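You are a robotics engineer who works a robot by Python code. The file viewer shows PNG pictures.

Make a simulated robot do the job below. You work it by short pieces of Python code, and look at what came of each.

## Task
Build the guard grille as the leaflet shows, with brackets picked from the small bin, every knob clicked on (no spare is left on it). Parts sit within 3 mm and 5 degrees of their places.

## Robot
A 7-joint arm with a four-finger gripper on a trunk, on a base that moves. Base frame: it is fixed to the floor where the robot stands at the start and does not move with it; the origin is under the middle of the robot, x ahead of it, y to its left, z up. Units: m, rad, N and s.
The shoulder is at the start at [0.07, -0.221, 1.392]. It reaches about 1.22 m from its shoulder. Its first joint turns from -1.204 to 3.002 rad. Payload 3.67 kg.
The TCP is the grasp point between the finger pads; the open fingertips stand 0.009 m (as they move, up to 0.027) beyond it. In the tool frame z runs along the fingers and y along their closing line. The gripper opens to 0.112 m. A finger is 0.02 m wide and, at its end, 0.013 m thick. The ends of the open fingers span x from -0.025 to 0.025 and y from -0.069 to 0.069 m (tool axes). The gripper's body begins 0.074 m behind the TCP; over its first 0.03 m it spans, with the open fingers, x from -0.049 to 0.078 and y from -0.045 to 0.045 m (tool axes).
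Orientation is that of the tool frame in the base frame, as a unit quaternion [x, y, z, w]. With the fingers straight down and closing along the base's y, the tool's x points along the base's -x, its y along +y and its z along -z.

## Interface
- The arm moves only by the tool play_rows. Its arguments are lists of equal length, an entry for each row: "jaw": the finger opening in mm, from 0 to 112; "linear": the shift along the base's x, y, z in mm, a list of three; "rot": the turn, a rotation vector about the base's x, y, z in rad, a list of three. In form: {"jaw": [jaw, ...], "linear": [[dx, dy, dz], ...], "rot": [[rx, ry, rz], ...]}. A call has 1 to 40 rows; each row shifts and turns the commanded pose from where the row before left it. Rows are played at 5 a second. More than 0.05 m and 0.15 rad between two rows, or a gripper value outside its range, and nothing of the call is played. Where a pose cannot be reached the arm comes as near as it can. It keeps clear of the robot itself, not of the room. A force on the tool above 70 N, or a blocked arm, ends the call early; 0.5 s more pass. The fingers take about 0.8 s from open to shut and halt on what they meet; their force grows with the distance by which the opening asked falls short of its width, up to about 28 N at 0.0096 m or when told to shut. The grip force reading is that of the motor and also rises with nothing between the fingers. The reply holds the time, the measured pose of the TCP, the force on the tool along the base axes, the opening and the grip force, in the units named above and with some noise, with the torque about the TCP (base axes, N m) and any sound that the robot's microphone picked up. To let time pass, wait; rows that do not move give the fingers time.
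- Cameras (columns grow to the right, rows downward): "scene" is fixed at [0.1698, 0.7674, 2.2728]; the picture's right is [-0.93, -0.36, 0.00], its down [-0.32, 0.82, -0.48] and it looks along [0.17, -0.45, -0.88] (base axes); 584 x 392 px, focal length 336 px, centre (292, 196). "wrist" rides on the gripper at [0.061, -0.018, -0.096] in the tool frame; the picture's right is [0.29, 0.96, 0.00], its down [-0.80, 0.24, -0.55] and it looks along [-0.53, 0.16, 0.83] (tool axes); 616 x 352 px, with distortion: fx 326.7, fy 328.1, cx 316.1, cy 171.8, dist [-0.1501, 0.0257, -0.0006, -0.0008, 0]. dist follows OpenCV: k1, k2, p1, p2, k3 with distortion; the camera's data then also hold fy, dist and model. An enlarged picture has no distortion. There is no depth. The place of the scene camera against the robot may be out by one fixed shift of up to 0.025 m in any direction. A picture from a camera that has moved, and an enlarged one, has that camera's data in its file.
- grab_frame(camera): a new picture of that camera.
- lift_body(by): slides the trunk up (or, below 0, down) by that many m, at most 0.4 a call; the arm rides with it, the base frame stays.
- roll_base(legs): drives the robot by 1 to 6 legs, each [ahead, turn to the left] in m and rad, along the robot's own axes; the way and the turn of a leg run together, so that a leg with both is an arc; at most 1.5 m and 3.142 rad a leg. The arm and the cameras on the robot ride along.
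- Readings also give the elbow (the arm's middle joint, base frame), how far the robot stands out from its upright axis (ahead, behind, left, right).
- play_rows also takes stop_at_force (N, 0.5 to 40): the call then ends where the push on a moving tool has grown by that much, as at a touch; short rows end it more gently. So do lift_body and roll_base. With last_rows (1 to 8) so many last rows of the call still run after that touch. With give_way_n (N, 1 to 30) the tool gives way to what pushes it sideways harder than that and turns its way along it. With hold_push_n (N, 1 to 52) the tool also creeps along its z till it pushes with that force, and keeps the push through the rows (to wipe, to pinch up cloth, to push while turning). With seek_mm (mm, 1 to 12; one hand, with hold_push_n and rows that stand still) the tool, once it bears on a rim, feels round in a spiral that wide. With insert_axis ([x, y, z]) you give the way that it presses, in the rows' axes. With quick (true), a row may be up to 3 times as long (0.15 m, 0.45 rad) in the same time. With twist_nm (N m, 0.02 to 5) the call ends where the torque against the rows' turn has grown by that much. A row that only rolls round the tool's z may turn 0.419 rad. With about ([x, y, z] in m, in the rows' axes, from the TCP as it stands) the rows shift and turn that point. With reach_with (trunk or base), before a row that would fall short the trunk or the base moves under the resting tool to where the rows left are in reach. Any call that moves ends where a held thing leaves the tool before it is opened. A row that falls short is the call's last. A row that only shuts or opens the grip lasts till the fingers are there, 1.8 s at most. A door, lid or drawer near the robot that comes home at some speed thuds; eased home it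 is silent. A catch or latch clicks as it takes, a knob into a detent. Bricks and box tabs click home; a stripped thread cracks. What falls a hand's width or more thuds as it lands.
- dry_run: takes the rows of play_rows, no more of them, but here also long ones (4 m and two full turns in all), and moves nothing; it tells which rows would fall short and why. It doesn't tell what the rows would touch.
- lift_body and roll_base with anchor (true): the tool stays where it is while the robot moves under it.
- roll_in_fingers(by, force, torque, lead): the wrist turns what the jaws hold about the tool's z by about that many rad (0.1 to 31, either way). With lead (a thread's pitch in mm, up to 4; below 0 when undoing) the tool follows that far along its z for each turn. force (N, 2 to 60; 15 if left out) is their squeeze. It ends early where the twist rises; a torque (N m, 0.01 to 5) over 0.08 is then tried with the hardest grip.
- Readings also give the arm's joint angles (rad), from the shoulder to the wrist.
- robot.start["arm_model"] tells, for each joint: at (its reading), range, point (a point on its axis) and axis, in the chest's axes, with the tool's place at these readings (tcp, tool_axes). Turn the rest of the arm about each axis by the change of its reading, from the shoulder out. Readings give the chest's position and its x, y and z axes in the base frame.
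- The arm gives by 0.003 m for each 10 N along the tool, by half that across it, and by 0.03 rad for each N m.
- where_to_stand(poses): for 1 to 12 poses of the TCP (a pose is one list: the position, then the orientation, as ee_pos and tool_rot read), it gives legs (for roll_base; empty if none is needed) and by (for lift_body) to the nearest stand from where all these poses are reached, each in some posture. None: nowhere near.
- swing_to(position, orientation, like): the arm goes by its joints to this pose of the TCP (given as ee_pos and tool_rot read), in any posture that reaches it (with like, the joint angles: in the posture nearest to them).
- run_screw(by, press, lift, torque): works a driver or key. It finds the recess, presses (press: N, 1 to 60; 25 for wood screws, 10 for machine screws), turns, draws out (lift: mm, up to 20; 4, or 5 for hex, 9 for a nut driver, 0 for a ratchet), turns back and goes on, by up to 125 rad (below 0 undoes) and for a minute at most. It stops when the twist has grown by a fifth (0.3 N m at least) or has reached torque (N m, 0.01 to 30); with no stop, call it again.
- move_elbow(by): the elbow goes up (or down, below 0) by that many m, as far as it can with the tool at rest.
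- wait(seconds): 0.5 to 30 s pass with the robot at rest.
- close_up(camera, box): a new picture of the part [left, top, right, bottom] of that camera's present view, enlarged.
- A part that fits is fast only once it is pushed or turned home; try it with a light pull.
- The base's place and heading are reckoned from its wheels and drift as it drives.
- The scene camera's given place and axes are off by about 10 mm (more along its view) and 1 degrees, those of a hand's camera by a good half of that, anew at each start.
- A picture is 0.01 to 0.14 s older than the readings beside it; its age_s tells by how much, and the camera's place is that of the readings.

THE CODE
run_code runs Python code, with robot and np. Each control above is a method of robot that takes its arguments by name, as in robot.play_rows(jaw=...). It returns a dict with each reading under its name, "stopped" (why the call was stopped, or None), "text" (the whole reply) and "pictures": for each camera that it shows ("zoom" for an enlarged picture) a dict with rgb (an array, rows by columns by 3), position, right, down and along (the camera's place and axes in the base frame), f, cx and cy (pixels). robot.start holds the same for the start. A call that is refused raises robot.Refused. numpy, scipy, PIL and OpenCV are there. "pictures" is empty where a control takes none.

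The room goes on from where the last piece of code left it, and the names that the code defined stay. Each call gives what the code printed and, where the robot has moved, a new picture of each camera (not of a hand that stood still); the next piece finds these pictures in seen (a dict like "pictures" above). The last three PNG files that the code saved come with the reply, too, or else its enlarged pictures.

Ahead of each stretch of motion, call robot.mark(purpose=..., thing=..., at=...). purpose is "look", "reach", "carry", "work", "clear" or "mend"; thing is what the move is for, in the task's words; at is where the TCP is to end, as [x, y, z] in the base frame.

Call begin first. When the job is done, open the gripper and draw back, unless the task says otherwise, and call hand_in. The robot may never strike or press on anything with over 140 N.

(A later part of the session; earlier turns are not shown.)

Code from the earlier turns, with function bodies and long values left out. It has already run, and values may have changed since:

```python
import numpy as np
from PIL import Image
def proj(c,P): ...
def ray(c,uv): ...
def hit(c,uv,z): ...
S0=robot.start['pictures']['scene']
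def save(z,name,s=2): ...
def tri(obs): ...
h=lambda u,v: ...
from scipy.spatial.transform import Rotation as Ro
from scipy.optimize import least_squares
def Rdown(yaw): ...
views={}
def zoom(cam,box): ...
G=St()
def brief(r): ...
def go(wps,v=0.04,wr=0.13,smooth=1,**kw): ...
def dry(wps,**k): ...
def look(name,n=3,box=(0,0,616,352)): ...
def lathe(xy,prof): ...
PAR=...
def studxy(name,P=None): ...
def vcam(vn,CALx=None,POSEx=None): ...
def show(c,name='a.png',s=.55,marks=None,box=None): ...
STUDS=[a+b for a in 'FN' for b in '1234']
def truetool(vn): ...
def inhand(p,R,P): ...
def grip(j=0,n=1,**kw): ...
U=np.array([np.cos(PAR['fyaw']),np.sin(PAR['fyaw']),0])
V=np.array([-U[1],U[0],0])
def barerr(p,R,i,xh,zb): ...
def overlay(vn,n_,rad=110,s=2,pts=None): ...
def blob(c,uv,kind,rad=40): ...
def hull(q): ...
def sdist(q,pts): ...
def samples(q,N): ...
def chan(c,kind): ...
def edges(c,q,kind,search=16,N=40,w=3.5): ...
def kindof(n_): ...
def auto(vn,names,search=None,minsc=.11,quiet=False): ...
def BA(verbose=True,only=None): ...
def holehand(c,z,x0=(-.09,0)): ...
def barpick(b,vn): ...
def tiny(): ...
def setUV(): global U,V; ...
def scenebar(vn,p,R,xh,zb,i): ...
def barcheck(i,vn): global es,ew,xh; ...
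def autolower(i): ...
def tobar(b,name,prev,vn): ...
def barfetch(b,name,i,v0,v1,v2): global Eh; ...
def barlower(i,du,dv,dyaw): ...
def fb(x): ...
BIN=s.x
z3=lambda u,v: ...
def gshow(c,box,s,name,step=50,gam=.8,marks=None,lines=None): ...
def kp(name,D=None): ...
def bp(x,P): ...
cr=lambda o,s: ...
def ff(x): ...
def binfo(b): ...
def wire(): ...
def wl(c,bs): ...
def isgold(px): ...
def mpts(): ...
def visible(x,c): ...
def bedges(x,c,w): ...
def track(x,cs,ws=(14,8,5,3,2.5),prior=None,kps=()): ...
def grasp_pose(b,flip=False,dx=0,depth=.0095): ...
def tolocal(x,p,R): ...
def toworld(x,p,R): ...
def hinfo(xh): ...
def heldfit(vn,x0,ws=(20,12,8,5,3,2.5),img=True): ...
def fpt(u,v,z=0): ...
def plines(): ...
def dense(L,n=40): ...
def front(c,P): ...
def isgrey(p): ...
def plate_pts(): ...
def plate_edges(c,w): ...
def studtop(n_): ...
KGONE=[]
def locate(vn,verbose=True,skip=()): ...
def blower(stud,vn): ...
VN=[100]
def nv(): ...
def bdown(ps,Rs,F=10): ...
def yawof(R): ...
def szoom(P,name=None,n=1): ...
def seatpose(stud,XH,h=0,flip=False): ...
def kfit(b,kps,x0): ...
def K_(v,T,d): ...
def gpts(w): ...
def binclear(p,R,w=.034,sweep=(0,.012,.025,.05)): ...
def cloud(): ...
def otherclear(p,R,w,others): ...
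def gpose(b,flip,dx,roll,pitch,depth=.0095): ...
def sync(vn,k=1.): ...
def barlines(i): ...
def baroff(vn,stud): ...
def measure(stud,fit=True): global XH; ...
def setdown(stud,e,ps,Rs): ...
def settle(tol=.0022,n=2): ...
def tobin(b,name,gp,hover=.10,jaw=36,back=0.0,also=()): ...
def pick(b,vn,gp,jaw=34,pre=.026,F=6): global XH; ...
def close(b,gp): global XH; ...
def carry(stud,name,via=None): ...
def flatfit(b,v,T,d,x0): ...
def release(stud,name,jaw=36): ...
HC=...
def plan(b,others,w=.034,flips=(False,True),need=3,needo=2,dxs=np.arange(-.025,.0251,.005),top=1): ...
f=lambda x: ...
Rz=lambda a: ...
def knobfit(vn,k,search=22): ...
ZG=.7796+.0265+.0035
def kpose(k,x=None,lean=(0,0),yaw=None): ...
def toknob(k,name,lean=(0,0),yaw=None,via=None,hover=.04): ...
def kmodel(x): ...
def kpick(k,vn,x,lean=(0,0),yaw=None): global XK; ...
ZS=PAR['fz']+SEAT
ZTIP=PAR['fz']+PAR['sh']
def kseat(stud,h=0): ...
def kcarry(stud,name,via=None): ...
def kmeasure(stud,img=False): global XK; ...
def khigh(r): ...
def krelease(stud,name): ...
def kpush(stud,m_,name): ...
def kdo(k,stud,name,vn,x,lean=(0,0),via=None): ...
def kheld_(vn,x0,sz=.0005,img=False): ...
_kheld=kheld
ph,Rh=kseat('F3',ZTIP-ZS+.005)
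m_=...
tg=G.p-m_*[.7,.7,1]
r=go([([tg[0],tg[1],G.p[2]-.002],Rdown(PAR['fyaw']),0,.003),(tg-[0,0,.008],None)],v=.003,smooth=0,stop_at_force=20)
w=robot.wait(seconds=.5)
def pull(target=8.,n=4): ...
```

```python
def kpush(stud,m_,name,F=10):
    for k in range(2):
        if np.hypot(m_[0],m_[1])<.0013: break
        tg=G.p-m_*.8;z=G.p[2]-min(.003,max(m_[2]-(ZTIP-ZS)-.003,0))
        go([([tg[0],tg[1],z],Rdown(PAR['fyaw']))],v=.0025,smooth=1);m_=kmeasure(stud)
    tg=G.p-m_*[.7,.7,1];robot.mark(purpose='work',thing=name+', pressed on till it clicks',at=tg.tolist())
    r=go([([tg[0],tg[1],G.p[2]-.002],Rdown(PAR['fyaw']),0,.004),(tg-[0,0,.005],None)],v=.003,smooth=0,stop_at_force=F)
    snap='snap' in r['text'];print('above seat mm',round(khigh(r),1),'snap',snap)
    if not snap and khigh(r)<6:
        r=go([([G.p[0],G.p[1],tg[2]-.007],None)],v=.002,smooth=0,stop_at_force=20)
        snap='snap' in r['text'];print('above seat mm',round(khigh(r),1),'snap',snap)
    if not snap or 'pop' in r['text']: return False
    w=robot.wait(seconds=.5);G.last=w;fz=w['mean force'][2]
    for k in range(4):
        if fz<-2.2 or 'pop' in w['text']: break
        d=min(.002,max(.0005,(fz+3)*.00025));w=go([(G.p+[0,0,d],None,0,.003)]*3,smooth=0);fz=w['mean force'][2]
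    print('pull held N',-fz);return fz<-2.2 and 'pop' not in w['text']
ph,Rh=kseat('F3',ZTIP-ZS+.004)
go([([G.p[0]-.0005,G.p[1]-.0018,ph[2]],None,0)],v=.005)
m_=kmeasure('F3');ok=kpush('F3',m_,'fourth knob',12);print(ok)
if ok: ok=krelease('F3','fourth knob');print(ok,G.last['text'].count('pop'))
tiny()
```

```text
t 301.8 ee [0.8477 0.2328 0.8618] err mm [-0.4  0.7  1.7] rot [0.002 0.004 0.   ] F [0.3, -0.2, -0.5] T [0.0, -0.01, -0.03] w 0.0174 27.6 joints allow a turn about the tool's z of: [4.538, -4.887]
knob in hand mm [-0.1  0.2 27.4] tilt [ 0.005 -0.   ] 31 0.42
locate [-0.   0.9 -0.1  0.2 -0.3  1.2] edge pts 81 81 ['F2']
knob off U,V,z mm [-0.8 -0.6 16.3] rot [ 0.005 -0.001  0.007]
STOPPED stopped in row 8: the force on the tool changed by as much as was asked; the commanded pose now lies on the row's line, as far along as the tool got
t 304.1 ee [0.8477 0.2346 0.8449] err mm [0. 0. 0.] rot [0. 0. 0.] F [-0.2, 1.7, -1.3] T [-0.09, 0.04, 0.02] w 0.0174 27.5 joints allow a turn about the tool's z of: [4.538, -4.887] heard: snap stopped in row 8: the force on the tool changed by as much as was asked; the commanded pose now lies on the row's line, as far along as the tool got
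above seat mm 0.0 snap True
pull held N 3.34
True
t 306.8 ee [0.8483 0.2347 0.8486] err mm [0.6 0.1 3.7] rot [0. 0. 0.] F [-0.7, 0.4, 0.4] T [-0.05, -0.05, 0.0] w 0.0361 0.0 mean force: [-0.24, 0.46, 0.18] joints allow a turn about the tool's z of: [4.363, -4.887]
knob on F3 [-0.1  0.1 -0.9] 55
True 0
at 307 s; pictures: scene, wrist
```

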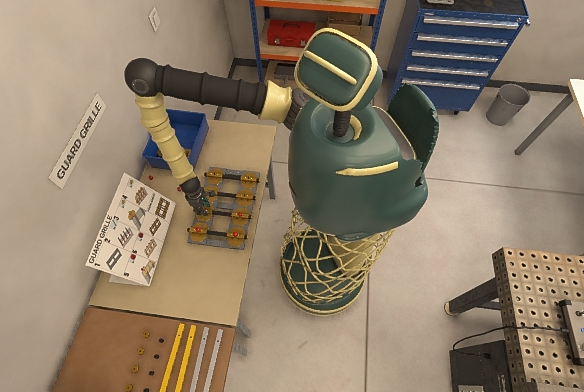

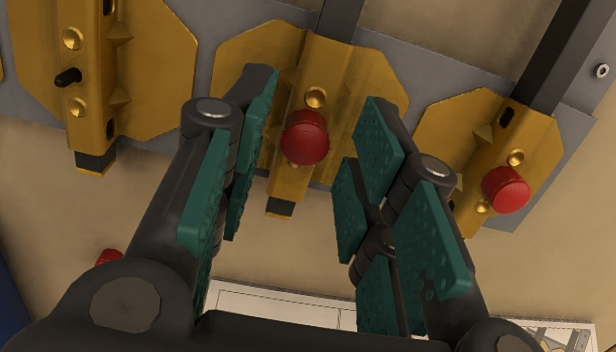

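```python
vn,x=toknob('K5','fifth knob')
ok=kdo('K5','N2','fifth knob',vn,x);print(ok)
# leaflet geometry for the three knobs at the back
ck=vcam('zk');cm=vcam('m0');c1_=vcam('m1');cn=vcam('n0');ch=vcam(HC)
p0=hit(ck,h(726,567),.7796);d=ray(ck,h(58,167));Vl=V
pb,res=tri([(cm,(1075,820)),(c1_,(146/.7,336/.7))]);print('front foot',p0@U,p0@V,'back foot',pb@U,pb@V,pb[2],res)
Ul=(pb-p0)*[1,1,0];Ul/=np.linalg.norm(Ul);Vl=np.array([-Ul[1],Ul[0],0])
ptop=ck['position']+d*((p0-ck['position'])@Vl)/(d@Vl);print('top',ptop@U,ptop@V,ptop[2])
for k in ('K4','K6','K7'): q=np.array([PAR[k+'x'],PAR[k+'y'],0]);print(k,q@U,q@V,'to leaflet plane',(p0-q)@Vl, 'to bin',Ro.from_euler('z',-BIN[2]).apply(q-[BIN[0],BIN[1],0])[:2]-[BIN[3]+.009,BIN[4]+.009])
tiny()
```

```text
t 310.2 ee [1.0401 0.157  0.8461] err mm [ 0.5 -1.2 -3.5] rot [-0.002 -0.    -0.003] F [1.0, -0.3, 1.3] T [0.01, -0.03, 0.0] w 0.0361 0.1 joints allow a turn about the tool's z of: [4.014, -4.014]
K5 moved by mm [-0.   0.1] res 0.3 47
t 311.6 ee [1.0394 0.1569 0.809 ] err mm [-0.1 -1.4 -0.6] rot [-0.002 -0.    -0.003] F [0.4, 0.7, -0.7] T [0.0, 0.0, -0.02] w 0.0361 0.1 joints allow a turn about the tool's z of: [4.014, -4.014]
K5 moved by mm [-0.5 -0.1] res 0.57 35
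knob middle in tool mm [ 0.7  1.4 21.1]
t 312.1 ee [1.0398 0.1564 0.8104] err mm [ 0.3 -1.9  0.8] rot [-0.002  0.002 -0.003] F [0.6, -0.4, -0.1] T [-0.01, 0.0, 0.02] w 0.0171 28.1 mean force: [-0.21, 0.33, -0.12] joints allow a turn about the tool's z of: [4.014, -4.014]
knob in hand mm [-0.2  0.2 28.9] tilt [0.01  0.003] 36 0.69
t 315.8 ee [0.6945 0.0906 0.8663] err mm [-1.7 -1.7  1.7] rot [-0.002 -0.    -0.003] F [1.0, -0.7, -0.5] T [0.0, 0.0, -0.06] w 0.0171 27.9 joints allow a turn about the tool's z of: [4.189, -4.363]
knob in hand mm [-0.   0.1 28.7] tilt [0.01  0.004] 36 0.45
locate [ 0.6 -0.2  0.3  1.  -1.2 -1.6] edge pts 102 98 ['N1']
knob off U,V,z mm [-1.1 -1.  19.6] rot [-0.    -0.    -0.002]
t 316.7 ee [0.6965 0.0923 0.8615] err mm [ 0.4  0.1 -1.3] rot [-0.002 -0.     0.005] F [-0.5, 0.1, -0.5] T [-0.01, -0.03, -0.03] w 0.0171 27.6 joints allow a turn about the tool's z of: [4.189, -4.363]
knob in hand mm [ 0.2 -0.1 28.3] tilt [0.016 0.004] 36 0.75
locate [ 0.1 -0.5  0.4  1.3 -1.  -1.2] edge pts 99 98 ['N1']
knob off U,V,z mm [ 0.4 -1.6 16.1] rot [0.    0.002 0.006]
t 317.5 ee [0.6955 0.0923 0.8606] err mm [-1.1  0.1  0.6] rot [-0.002  0.002 -0.001] F [0.6, -0.6, -0.7] T [0.04, 0.0, 0.0] w 0.0171 28.1 joints allow a turn about the tool's z of: [4.189, -4.363]
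knob in hand mm [ 0.2 -0.  28.3] tilt [0.011 0.001] 35 0.52
locate [ 0.2  0.3 -0.3  1.2 -0.9  0.7] edge pts 94 94 ['N1']
knob off U,V,z mm [-0.2 -0.2 14.4] rot [ 0.     0.004 -0.004]
STOPPED stopped in row 7: the force on the tool changed by as much as was asked; the commanded pose now lies on the row's line, as far along as the tool got
t 319.6 ee [0.6952 0.0925 0.845 ] err mm [0. 0. 0.] rot [0. 0. 0.] F [1.1, -3.2, -2.9] T [-0.01, 0.07, -0.02] w 0.0171 27.9 joints allow a turn about the tool's z of: [4.189, -4.363] heard: snap stopped in row 7: the force on the tool changed by as much as was asked; the commanded pose now lies on the row's line, as far along as the tool got
above seat mm -0.8 snap True
pull held N 3.68
t 321.9 ee [0.694  0.0922 0.8487] err mm [-1.2 -0.3  3.7] rot [-0.005 -0.007 -0.   ] F [-0.1, -0.7, 0.1] T [-0.02, -0.02, 0.01] w 0.0354 0.0 mean force: [-0.1, -0.38, 0.28] joints allow a turn about the tool's z of: [4.189, -4.363]
knob on N2 [-0.   0.2 -0.6] 53
True
front foot 1.044853946477432 0.005826294700133102 back foot 1.232950800871404 0.011193777990224349 0.7828515875337134 [0.0006 0.0006]
top 1.1924265134833811 0.010037387384443737 1.0441226844663885
K4 1.2192678365305398 -0.12202043956813013 to leaflet plane 0.13276971858745426 to bin [-0.0319  0.0569]
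K6 1.2324907226745638 -0.06632947993667855 to leaflet plane 0.07747859070802081 to bin [-0.0197  0.1128]
K7 1.1695821507208486 -0.03958162505701185 to leaflet plane 0.04894720708140284 to bin [-0.083   0.1384]
at 322 s; pictures: scene, wrist
```

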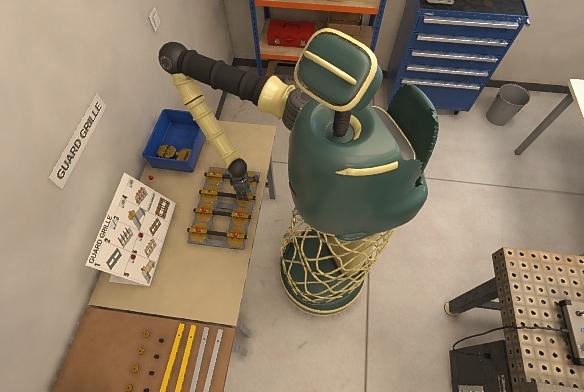

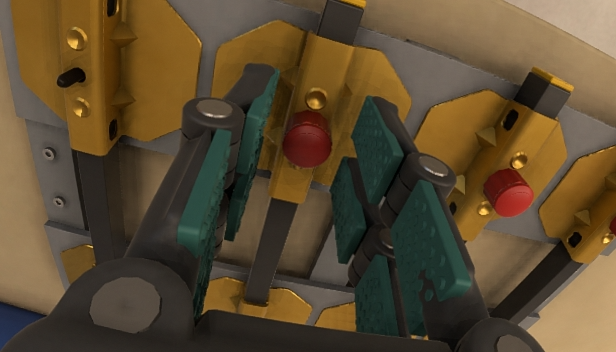

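```python
def kpose(k,x=None,lean=(0,0),yaw=None):
    xy=np.array([PAR[k+'x'],PAR[k+'y']]) if x is None else x
    R=Ro.from_rotvec(V*lean[0]-U*lean[1])*Rdown(PAR['fyaw'] if yaw is None else yaw)
    up=max(0,abs(lean[0])*.025+abs(lean[1])*.03-.001)
    mid=np.r_[xy,.7796+.009+up]
    return mid-R.apply([0,0,ZG-.7796-.009]),R
def kpick(k,vn,x,lean=(0,0),yaw=None):
    global XK
    sync(vn,.4);pg,Rg=kpose(k,x,lean,yaw);zb_=-Rg.apply([0,0,1])
    go([(pg+zb_*.006,Rg,36),(pg,None,None,.003)],v=.013);settle(.003,1)
    v1=nv();look(v1,box=(205,50,410,167));x1=knobfit(v1,k)
    if x1 is None: return False
    p,R=truetool(v1);loc=inhand(p,R,np.r_[x1,.7796+.008]);want=inhand(pg,Rg,np.r_[x,.7796+.008]);print('knob middle in tool mm',np.round(loc*1000,1),'wanted',np.round(want*1000,1))
    if abs(loc[0]-want[0])>.003 or abs(loc[1])>.005 or loc[2]>max(.0255,want[2]+.0015):
        go([(G.p+R.apply((loc-want)*.85),None)],v=.003,smooth=0,stop_at_force=5);loc=want
    r=grip(0);v2=nv();look(v2,box=(205,50,410,234));KGONE.append(k)
    XK=_kheld(v2,np.r_[0,0,loc[2]+.008,0,0],.001);return .014<r['gripper_width']<.022
uvz=lambda u,v,z:U*u+V*v+[0,0,z]
LEAN=(-.03,-.12);pg,Rg=kpose('K7',None,LEAN);print(-Rg.apply([0,0,1])@U,-Rg.apply([0,0,1])@V)
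dry([(G.p+[0,0,.04],None),(uvz(1.0,-.062,.895),Rg),(pg-Rg.apply([0,0,.07]),None),(pg,None)])
vn,x=toknob('K7','sixth knob',LEAN,via=[(uvz(1.0,-.062,.895),Rg)])
print(G.last['elbow'],G.last['joint angles'])
s_=szoom([1.15,.22,.95]);show(views[s_],'b.png',1)
```

```text
-0.029923558501185627 -0.1196942340047425
17 every row is in reach
t 326.0 ee [1.1505 0.2136 0.8507] err mm [ 1.   2.6 -1.8] rot [-0.006 -0.002 -0.001] F [0.1, -0.9, -0.8] T [0.0, 0.0, -0.03] w 0.0354 0.1 joints allow a turn about the tool's z of: [3.84, -3.665]
K7 moved by mm [-0.2 -0.4] res 0.29 47
[0.8945, 0.217, 1.481] [1.812, 0.227, -0.379, 1.422, 0.939, -0.531, -0.635]
at 326 s; pictures: scene, wrist, b.png
```

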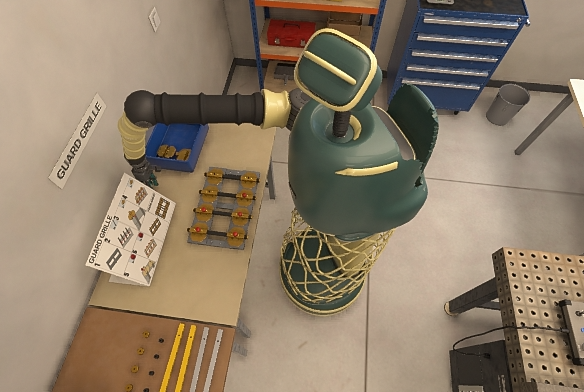

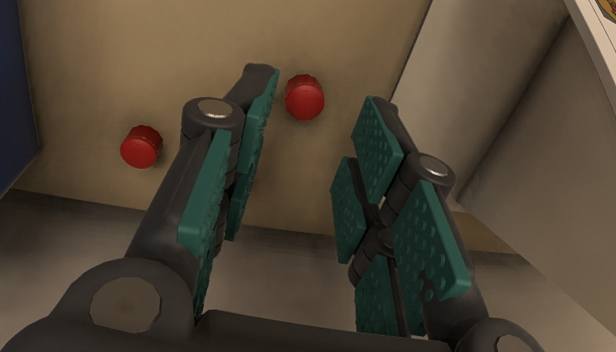

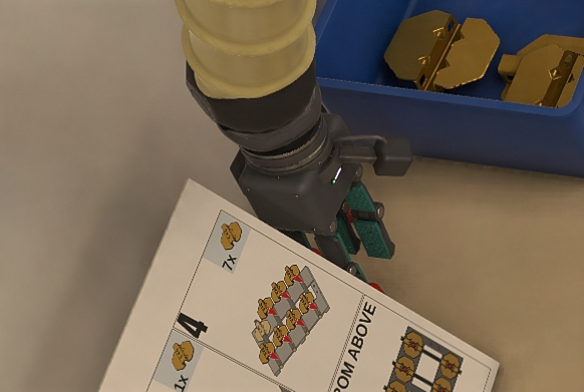

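```python
def backvia(v):
    zb_=-G.R.apply([0,0,1]);return [(G.p+zb_*.03,None,0,.015),(G.p+zb_*.065-U*.025,None,0,.03),(uvz(1.02,v,.893),None)]
ok=kpick('K7',vn,x,LEAN);print(ok)
if ok:
    XK0=XK.copy();m_=kcarry('F2','sixth knob',backvia(-.062))
    vn_='w%d'%VN[0];XK=_kheld(vn_,XK,.002)
```

```text
t 327.6 ee [1.1488 0.2163 0.8137] err mm [-0.6  0.7  0.9] rot [ 0.004 -0.001 -0.001] F [1.2, -0.2, 0.6] T [0.0, 0.01, -0.04] w 0.0354 0.2 joints allow a turn about the tool's z of: [3.84, -3.665]
K7 moved by mm [ 0.3 -0.1] res 0.67 46
knob middle in tool mm [-0.1 -1.5 26.2] wanted [ 0.1 -0.5 25.3]
t 328.4 ee [1.1503 0.2164 0.8139] err mm [0.9 0.8 1.1] rot [ 0.005  0.001 -0.001] F [-0.1, 0.2, -0.5] T [-0.01, 0.0, 0.0] w 0.0174 28.2 mean force: [0.01, -0.11, 0.19] joints allow a turn about the tool's z of: [3.84, -3.665]
knob in hand mm [ 0.1 -0.2 33.9] tilt [ 0.017 -0.004] 36 0.46
True
t 332.8 ee [0.8735 0.1335 0.8699] err mm [1.6 1.4 0.3] rot [-0.     0.002 -0.003] F [0.0, 0.6, 0.1] T [-0.03, 0.0, -0.03] w 0.0174 27.9 joints allow a turn about the tool's z of: [4.538, -4.712]
knob in hand mm [ 0.5 -0.4 33.5] tilt [ 0.028 -0.001] 36 0.67
locate [-0.1 -0.6  0.7 -1.8 -0.3  1.4] edge pts 90 89 ['F1']
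knob off U,V,z mm [ 1.   0.2 19.4] rot [ 0.001  0.001 -0.001]
knob in hand mm [ 0.7 -0.5 32.9] tilt [ 0.027 -0.006] 36 0.53
at 333 s; pictures: scene, wrist, a.png
```

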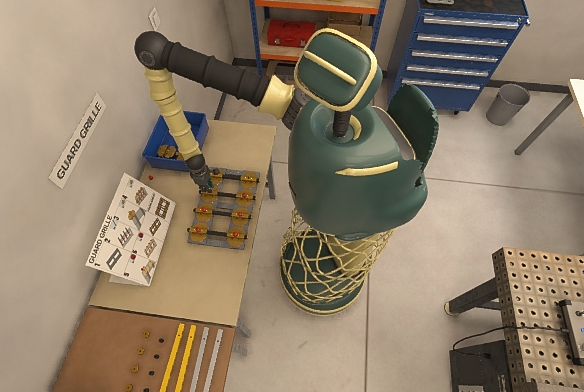

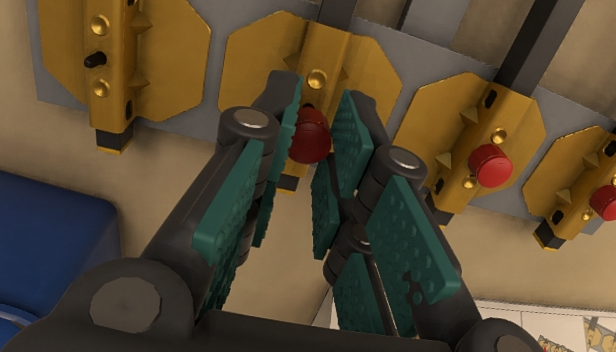

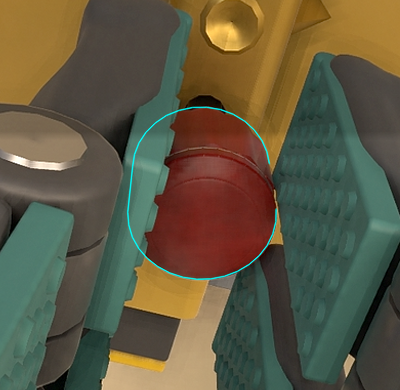

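```python
XK[2]=.0338;XK[0]=.0002
ok=kpush('F2',m_,'sixth knob') and krelease('F2','sixth knob');print(ok)
if ok:
    LEAN=(-.11,-.02);pg,Rg=kpose('K6',None,LEAN)
    vn,x=toknob('K6','seventh knob',LEAN,via=[(uvz(1.02,-.075,.9),Rg)])
    print(G.last['elbow'])
tiny()
```

```text
STOPPED stopped in row 9: the force on the tool changed by as much as was asked; the commanded pose now lies on the row's line, as far along as the tool got
t 335.4 ee [0.8711 0.1321 0.8506] err mm [0. 0. 0.] rot [0. 0. 0.] F [2.2, -1.1, -4.2] T [0.06, -0.06, -0.04] w 0.0172 28.1 joints allow a turn about the tool's z of: [4.538, -4.712] heard: snap stopped in row 9: the force on the tool changed by as much as was asked; the commanded pose now lies on the row's line, as far along as the tool got
above seat mm -0.7 snap True
pull held N 5.06
t 338.2 ee [0.872  0.1332 0.8546] err mm [0.9 1.1 4. ] rot [-0.002 -0.002 -0.   ] F [-0.1, -0.2, -0.3] T [0.0, -0.03, 0.01] w 0.0363 0.0 mean force: [0.3, -0.56, -0.17] joints allow a turn about the tool's z of: [4.538, -4.712]
knob on F2 [-0.   0.1 -0.8] 60
True
t 342.3 ee [1.2086 0.2035 0.8491] err mm [-2.1 -0.1 -2.5] rot [-0.004  0.001  0.003] F [0.3, -0.4, -1.0] T [0.01, 0.09, 0.0] w 0.0363 0.0 joints allow a turn about the tool's z of: [3.665, -3.665]
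K6 moved by mm [-1.2 -0.5] res 0.32 48
[0.8853, 0.2448, 1.4404]
at 342 s; pictures: scene, wrist
```

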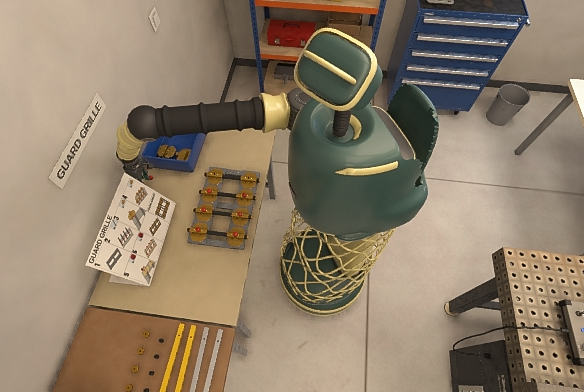

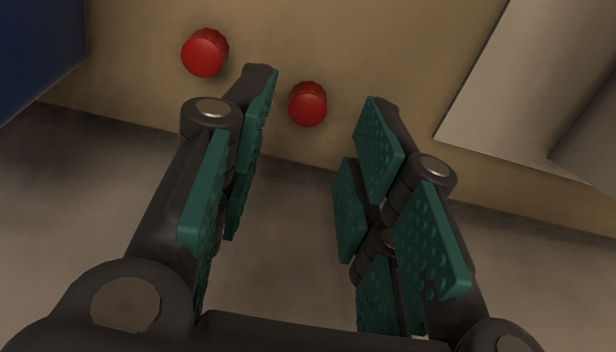

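```python
ok=kpick('K6',vn,x,LEAN);print(ok)
if ok:
    m_=kcarry('N1','seventh knob',backvia(-.078))
    vn_='w%d'%VN[0];print(_kheld(vn_,XK,.002))
```

```text
t 343.9 ee [1.2129 0.2056 0.8098] err mm [-0.7  0.7 -2. ] rot [-0.004  0.001  0.003] F [-0.2, -0.3, 0.3] T [-0.04, 0.0, 0.0] w 0.0363 0.2 joints allow a turn about the tool's z of: [3.665, -3.665]
K6 moved by mm [-0.5 -0.2] res 0.67 40
knob middle in tool mm [-0.5 -0.4 22.7] wanted [ 0.4 -0.1 24.3]
t 344.4 ee [1.2133 0.2055 0.8101] err mm [-0.3  0.6 -1.7] rot [-0.004  0.001  0.003] F [0.5, 0.6, 0.4] T [-0.01, 0.01, 0.01] w 0.0178 27.5 mean force: [0.01, -0.19, -0.16] joints allow a turn about the tool's z of: [3.665, -3.665]
knob in hand mm [ 1.1  0.1 29.4] tilt [0.002 0.004] 34 0.49
True
t 349.3 ee [ 0.7204 -0.0091  0.8644] err mm [ 0.5  0.8 -0.6] rot [ 0.    -0.002  0.007] F [-0.4, 0.1, -0.3] T [0.01, 0.03, 0.02] w 0.0176 28.1 joints allow a turn about the tool's z of: [5.236, -4.363]
knob in hand mm [ 1.2 -0.1 29.1] tilt [0.005 0.003] 34 0.59
locate [-0.4 -0.5  0.4 -0.1  0.2 -0.4] edge pts 67 67 []
knob off U,V,z mm [ 0.4 -0.9 18.4] rot [ 0.001 -0.001  0.005]
knob in hand mm [ 1.4 -0.2 28.8] tilt [-0.002  0.004] 35 0.76
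[ 0.0014 -0.0002  0.0288 -0.002   0.0037]
at 349 s; pictures: scene, wrist, a.png
```

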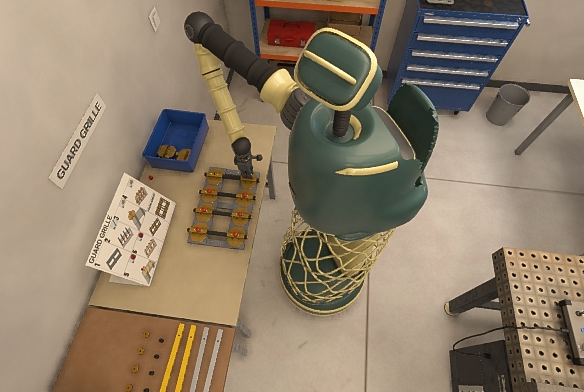

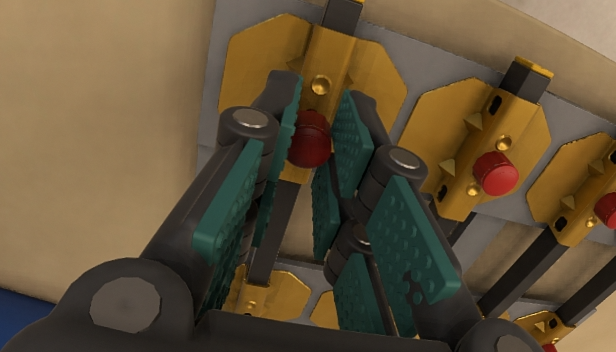

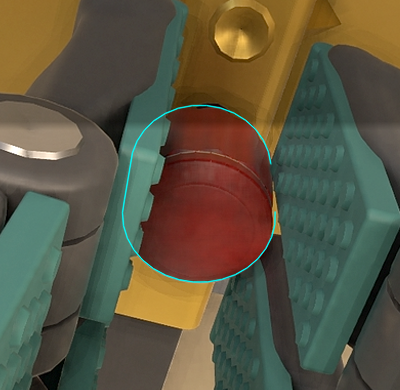

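```python
ok=kpush('N1',m_,'seventh knob') and krelease('N1','seventh knob');print(ok)
if ok:
    LEAN=(-.07,.02);pg,Rg=kpose('K4',None,LEAN)
    vn,x=toknob('K4','eighth knob',LEAN,via=[(uvz(.96,-.108,.905),Rg)])
tiny()
```

```text
STOPPED stopped in row 9: the force on the tool changed by as much as was asked; the commanded pose now lies on the row's line, as far along as the tool got
t 351.6 ee [ 0.7193 -0.0091  0.849 ] err mm [0. 0. 0.] rot [0. 0. 0.] F [-0.1, -2.0, -0.2] T [-0.05, 0.02, 0.02] w 0.0171 27.9 joints allow a turn about the tool's z of: [4.363, -4.363] stopped in row 9: the force on the tool changed by as much as was asked; the commanded pose now lies on the row's line, as far along as the tool got
above seat mm 2.4 snap False
STOPPED stopped in row 5: the force on the tool changed by as much as was asked; the commanded pose now lies on the row's line, as far along as the tool got
t 353.3 ee [ 0.7194 -0.0098  0.8472] err mm [0. 0. 0.] rot [0. 0. 0.] F [0.2, -1.7, 2.5] T [-0.07, -0.01, 0.02] w 0.0171 27.3 joints allow a turn about the tool's z of: [4.363, -4.363] stopped in row 5: the force on the tool changed by as much as was asked; the commanded pose now lies on the row's line, as far along as the tool got
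above seat mm 0.6 snap False
False
at 353 s; pictures: scene, wrist
```

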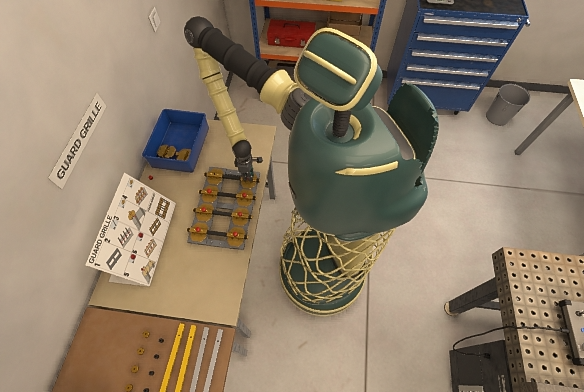

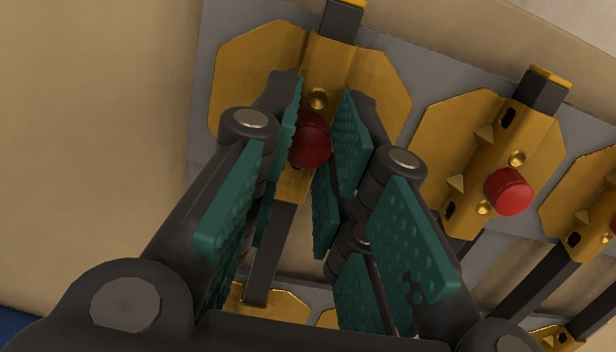

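```python
m_=kmeasure('N1');vn_='w%d'%VN[0];print(_kheld(vn_,XK,.003,False))
z1=zoom('wrist',[258,95,361,185])
s_=szoom(np.r_[studxy('N1'),.82],n=2)
a=gshow(z1,(130,0,490,352),1.5,None,gam=.6);b=gshow(views[s_],(220,120,370,252),4,None,gam=.7)
Image.fromarray(np.hstack([a[:528],b[:528]])).save('a.png')
```

```text
knob in hand mm [ 0.6  0.1 29.6] tilt [ 0.    -0.002] 34 0.84
locate [ 0.2 -0.   0.3  0.5 -0.3 -1.2] edge pts 67 67 []
knob off U,V,z mm [0.1 0.5 1.3] rot [-0.002  0.002 -0.002]
knob in hand mm [ 0.3  0.1 30.2] tilt [0.002 0.002] 34 0.78
[0.0003 0.0001 0.0302 0.0018 0.0023]
at 353 s; pictures: a.png
```

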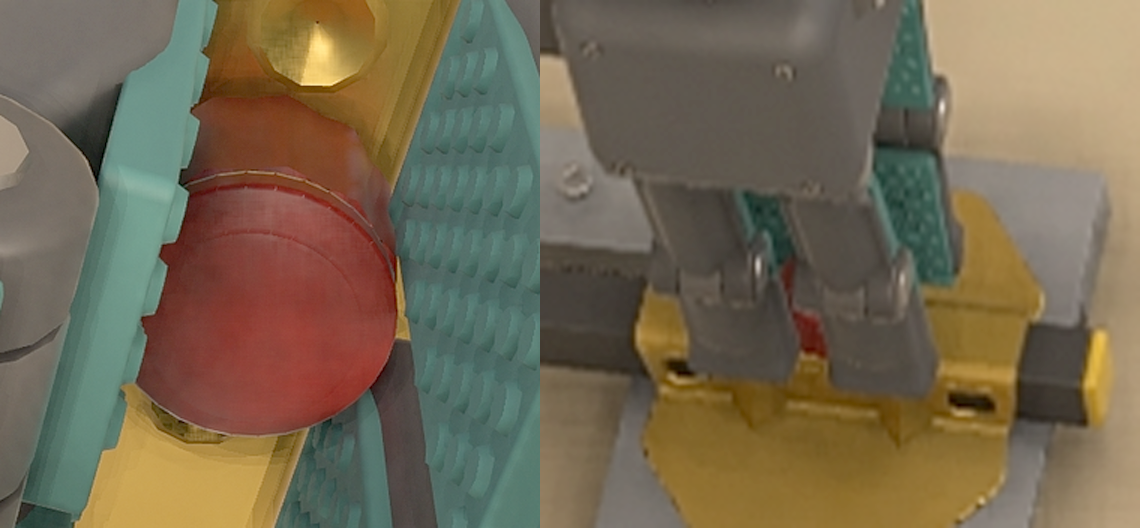

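```python
robot.mark(purpose='work',thing='seventh knob, pressed on till it clicks',at=kseat('N1')[0].tolist())
XK[2]=.030
r=robot.play_rows(jaw=[0]*6,linear=[[0,0,0]]*6,rot=[[0,0,0]]*6,hold_push_n=28);G.last=r;brief(r);print(khigh(r))
tiny()
```

```text
t 354.7 ee [ 0.7182 -0.0102  0.846 ] err mm [-1.4 -0.9 -2.4] rot [-0.002 -0.003 -0.003] F [1.3, -8.1, 26.1] T [-0.2, -0.09, -0.03] w 0.0171 28.1 mean force: [1.43, -6.92, 21.49] joints allow a turn about the tool's z of: [4.363, -4.363] heard: snap
-1.5218541069969005
at 355 s; pictures: scene, wrist
```

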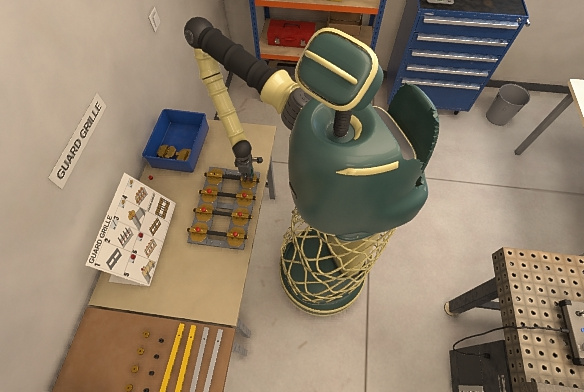

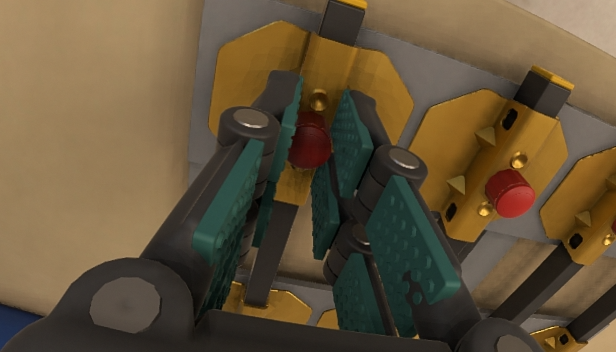

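```python
def ease(fz):
    w=G.last
    for k in range(7):
        if fz<-2.2 or 'pop' in w['text']: break
        d=max(.0005,(fz+3)*.00024)
        w=go([(G.p+[0,0,d],None,0,.004)]+[(G.p+[0,0,d],None)]*2,smooth=0);fz=w['mean force'][2]
    print('pull held N',-fz);return fz<-2.2 and 'pop' not in w['text']
G.p=np.array(r['ee_pos'])-[0,0,.0078]
ok=ease(26.);print(ok)
if ok:
    G.p=np.array(G.last['ee_pos'])+[0,0,.002];ok=krelease('N1','seventh knob');print(ok)
tiny()
```

```text
t 355.6 ee [ 0.7182 -0.0103  0.846 ] err mm [ 0.  -0.1  0.8] rot [-0.    -0.002 -0.003] F [0.2, -3.2, 2.9] T [-0.12, -0.07, 0.0] w 0.0171 27.4 mean force: [-0.14, -3.46, 3.49] joints allow a turn about the tool's z of: [4.363, -4.363]
t 356.3 ee [ 0.7183 -0.0103  0.846 ] err mm [ 0.1 -0.1 -0.7] rot [-0.005  0.001 -0.003] F [-0.6, -1.7, -2.2] T [-0.24, -0.01, -0.05] w 0.0171 27.9 mean force: [-1.1, -1.9, -2.21] joints allow a turn about the tool's z of: [4.363, -4.363]
pull held N 2.21
True
t 356.9 ee [ 0.7189 -0.0105  0.849 ] err mm [ 0.6 -0.2  1. ] rot [ 0.005  0.004 -0.001] F [-0.2, -0.1, 1.3] T [0.01, 0.02, -0.01] w 0.0351 0.1 mean force: [-0.23, -0.68, -1.14] joints allow a turn about the tool's z of: [4.363, -4.363]
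knob on N1 [-0.  -0.  -0.3] 53
True
at 357 s; pictures: scene, wrist
```

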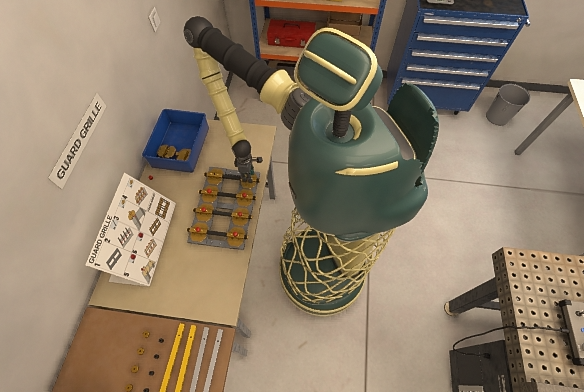

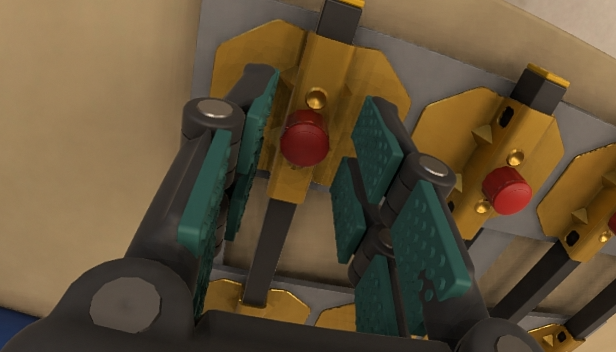

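```python
LEAN=(-.07,.02);pg,Rg=kpose('K4',None,LEAN)
vn,x=toknob('K4','eighth knob',LEAN,via=[(uvz(.96,-.108,.905),Rg)])
tiny()
```

```text
t 361.2 ee [1.2139 0.1514 0.8485] err mm [ 2.1  2.1 -2.3] rot [-0.004 -0.001  0.001] F [0.1, -0.1, -0.9] T [-0.01, 0.03, 0.02] w 0.0351 0.1 joints allow a turn about the tool's z of: [3.665, -3.665]
K4 moved by mm [1.1 0.9] res 0.29 47
at 361 s; pictures: scene, wrist
```

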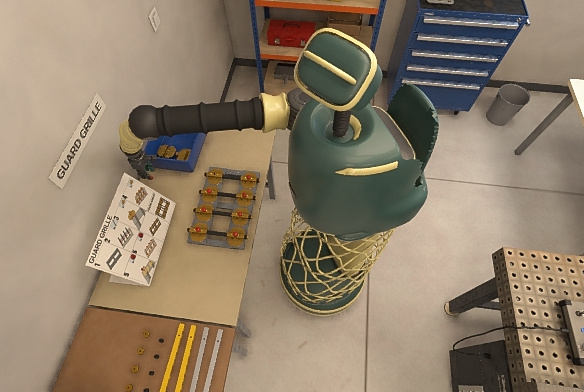

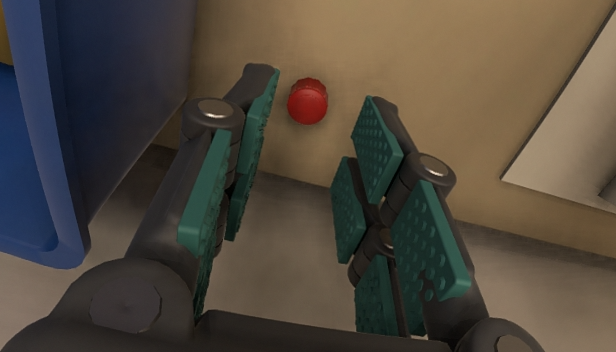

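```python
ok=kpick('K4',vn,x,LEAN);print(ok)
if ok:
    via=backvia(-.11);via[-1]=(uvz(.98,-.112,.895),None)
    m_=kcarry('F1','eighth knob',via)
    ok=kpush('F1',m_,'eighth knob');print(ok)
    if ok: ok=krelease('F1','eighth knob');print(ok)
tiny()
```

```text
t 362.7 ee [1.2163 0.151  0.8098] err mm [ 0.5  1.  -1.1] rot [-0.004 -0.001  0.001] F [-0.1, -0.4, -0.1] T [0.0, -0.01, 0.01] w 0.0351 0.1 joints allow a turn about the tool's z of: [3.665, -3.665]
K4 moved by mm [-0.3 -1.5] res 0.55 46
knob middle in tool mm [ 3.2 -2.3 22.4] wanted [ 0.2  0.  23.3]
t 363.5 ee [1.214  0.147  0.8112] err mm [ 0.4 -0.5 -0.4] rot [-0.004 -0.001  0.001] F [0.1, -0.1, 0.2] T [0.03, -0.01, 0.01] w 0.0351 0.2 joints allow a turn about the tool's z of: [3.665, -3.665]
t 364.4 ee [1.2145 0.1466 0.8115] err mm [ 0.9 -0.9 -0.1] rot [-0.004 -0.001  0.001] F [-0.2, -0.7, 1.1] T [0.02, 0.0, -0.01] w 0.0172 27.6 mean force: [-0.17, -0.04, 0.12] joints allow a turn about the tool's z of: [3.665, -3.665]
knob in hand mm [ 0.7  0.  30.9] tilt [-0.004  0.005] 36 0.58
True
t 368.3 ee [0.8935 0.0287 0.8665] err mm [-1.8 -1.  -0. ] rot [0.002 0.    0.001] F [-0.1, -0.7, 0.3] T [0.01, 0.02, 0.0] w 0.0172 28.1 joints allow a turn about the tool's z of: [4.712, -4.712]
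knob in hand mm [ 1.  -0.1 30.5] tilt [-0.001  0.007] 35 0.55
locate [ 0.3  0.2  0.2  0.4 -0.4 -0.7] edge pts 75 75 []
knob off U,V,z mm [-0.8 -0.3 19.2] rot [ 0.003 -0.002  0.   ]
STOPPED stopped in row 9: the force on the tool changed by as much as was asked; the commanded pose now lies on the row's line, as far along as the tool got
t 370.6 ee [0.8944 0.03   0.848 ] err mm [0. 0. 0.] rot [0. 0. 0.] F [0.2, -2.3, -2.8] T [-0.07, -0.04, -0.03] w 0.0172 27.9 joints allow a turn about the tool's z of: [4.712, -4.712] heard: snap stopped in row 9: the force on the tool changed by as much as was asked; the commanded pose now lies on the row's line, as far along as the tool got
above seat mm -0.0 snap True
pull held N 3.22
True
t 373.3 ee [0.8944 0.0299 0.8534] err mm [ 0.  -0.1  5.4] rot [-0.002 -0.    -0.   ] F [-0.2, -0.2, 0.1] T [0.0, -0.01, 0.02] w 0.0365 0.1 mean force: [-0.13, -0.09, -0.06] joints allow a turn about the tool's z of: [4.712, -4.712]
knob on F1 [-0.3  0.1 -0.2] 56
True
at 373 s; pictures: scene, wrist, a.png
```

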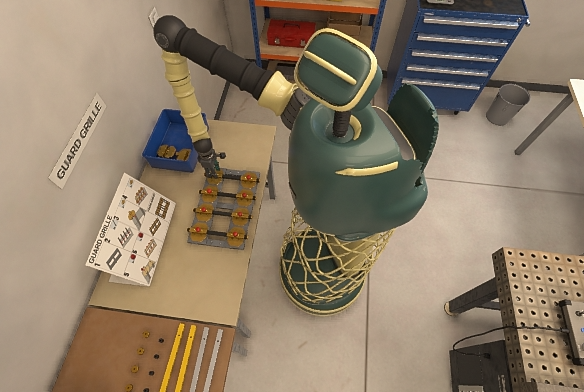

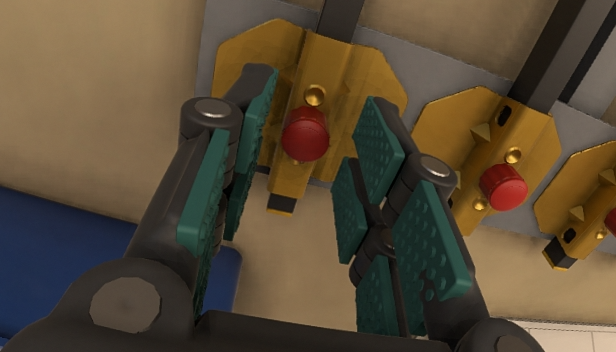

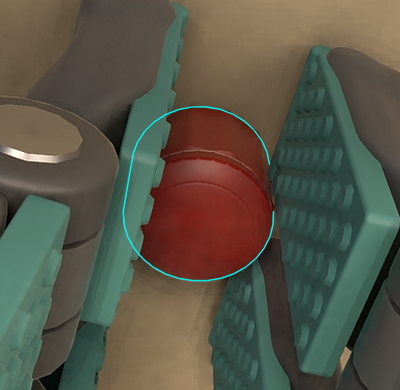

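```python
pe=np.array([.76,-.17,1.02]);robot.mark(purpose='clear',thing='finished guard grille',at=pe.tolist())
go([(G.p+[0,0,.05],None,36,.025),(pe,None,112)])
zz=[zoom('scene',[160,160,290,255]) for i in range(3)];zE=zz[0];zE['rgb']=np.mean([a['rgb'] for a in zz],0).astype('u1');views['end']=zE
gshow(zE,(90,10,480,392),2.4,'a.png',gam=.9)
for s in STUDS:
    v=szoom(np.r_[studxy(s),.82]);c=vcam(v);x0=np.r_[studxy(s),ZS,0,0,PAR['fyaw']]
    x,n_,g_=track(x0,[c],(5,3,2.5),prior=lambda y:np.r_[(y[2]-ZS)/.0005]);e=(x-x0)[:3]
    S=lambda y:proj(c,lathe(studxy(s),[(PAR['kr'],y[0]),(PAR['kr'],y[0]+PAR['kh']-PAR['kc']),(PAR['kr']-PAR['kc'],y[0]+PAR['kh'])]))
    pts,t,sc,fr=edges(views[v],S([ZS]),'red',4,40,2);k=least_squares(lambda y:sdist(S(y),pts),[ZS],x_scale=.001,loss='soft_l1')
    print(s,'bracket mm',np.round([e@U*1000,e@V*1000],1),'deg',np.round(np.degrees((Ro.from_rotvec(x[3:])*Ro.from_rotvec(x0[3:]).inv()).as_rotvec()),1),'knob dz',round((k.x[0]-ZS)*1000,1),'res px',round(np.median(np.abs(k.fun)),2))
d=np.abs(seen['scene']['rgb'].astype('f4')-S0['rgb']).max(2)
zl=zoom('scene',[60,95,300,392]);save(zl,'b.png',1.6)
```

```text
t 376.5 ee [ 0.7644 -0.1691  1.0203] err mm [4.4 0.9 0.3] rot [0.004 0.006 0.   ] F [0.9, -0.5, -0.6] T [0.0, 0.0, -0.02] w 0.1117 0.1 joints allow a turn about the tool's z of: [4.538, -4.014]
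F1 bracket mm [ 1.  -0.1] deg [1.  2.1 1.7] knob dz -0.5 res px 0.19
F2 bracket mm [1.1 0.4] deg [0.1 0.8 0.2] knob dz -0.3 res px 0.1
F3 bracket mm [0.9 0.1] deg [ 0.1  1.2 -0.1] knob dz -0.3 res px 0.17
F4 bracket mm [1.2 1.4] deg [-1.7  2.   0.2] knob dz -0.1 res px 0.12
N1 bracket mm [0.3 0.4] deg [0.1 0.4 0.4] knob dz -0.2 res px 0.1
N2 bracket mm [ 0.5 -0.4] deg [1.  0.9 1.3] knob dz -0.2 res px 0.12
N3 bracket mm [0.7 0.5] deg [1.1 0.1 0.2] knob dz -0.1 res px 0.12
N4 bracket mm [0.7 1.2] deg [-0.8  2.7  0.5] knob dz 0.0 res px 0.12
at 377 s; pictures: scene, wrist, a.png, b.png
```

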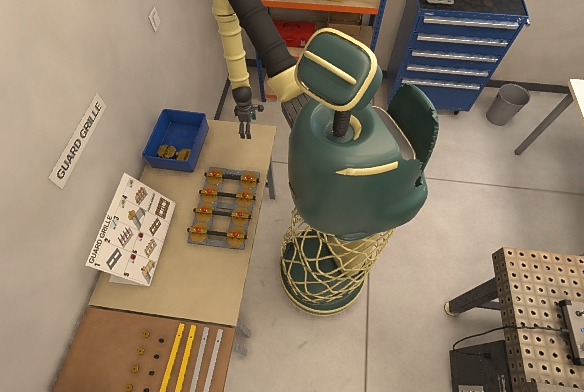

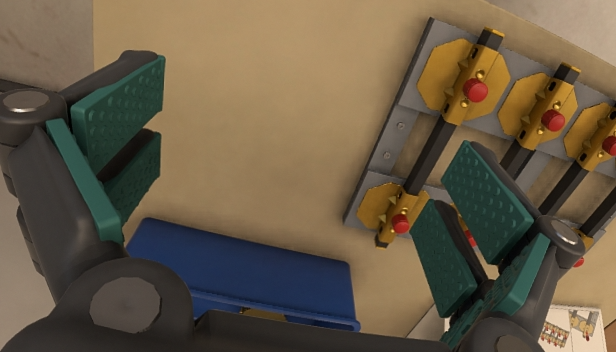

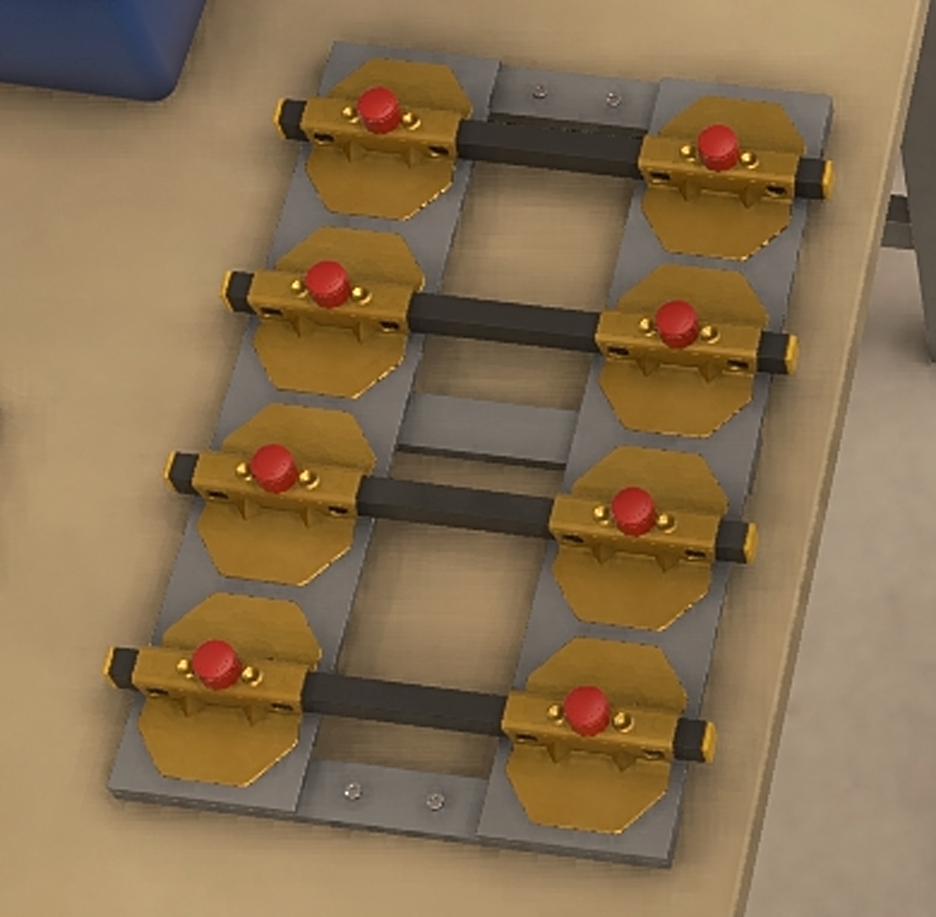

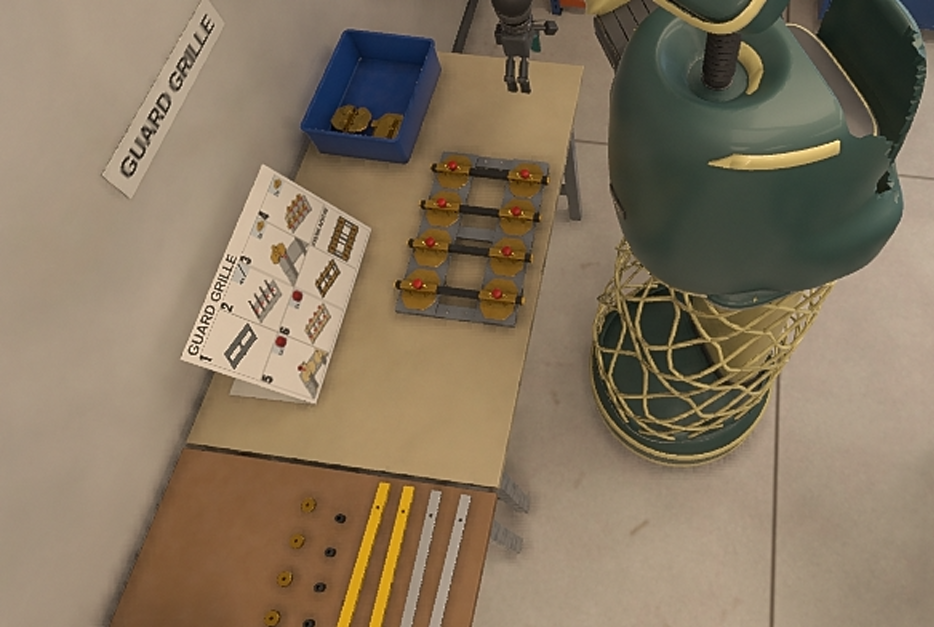

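Request:
hand_in()

```text
Handed in.
```

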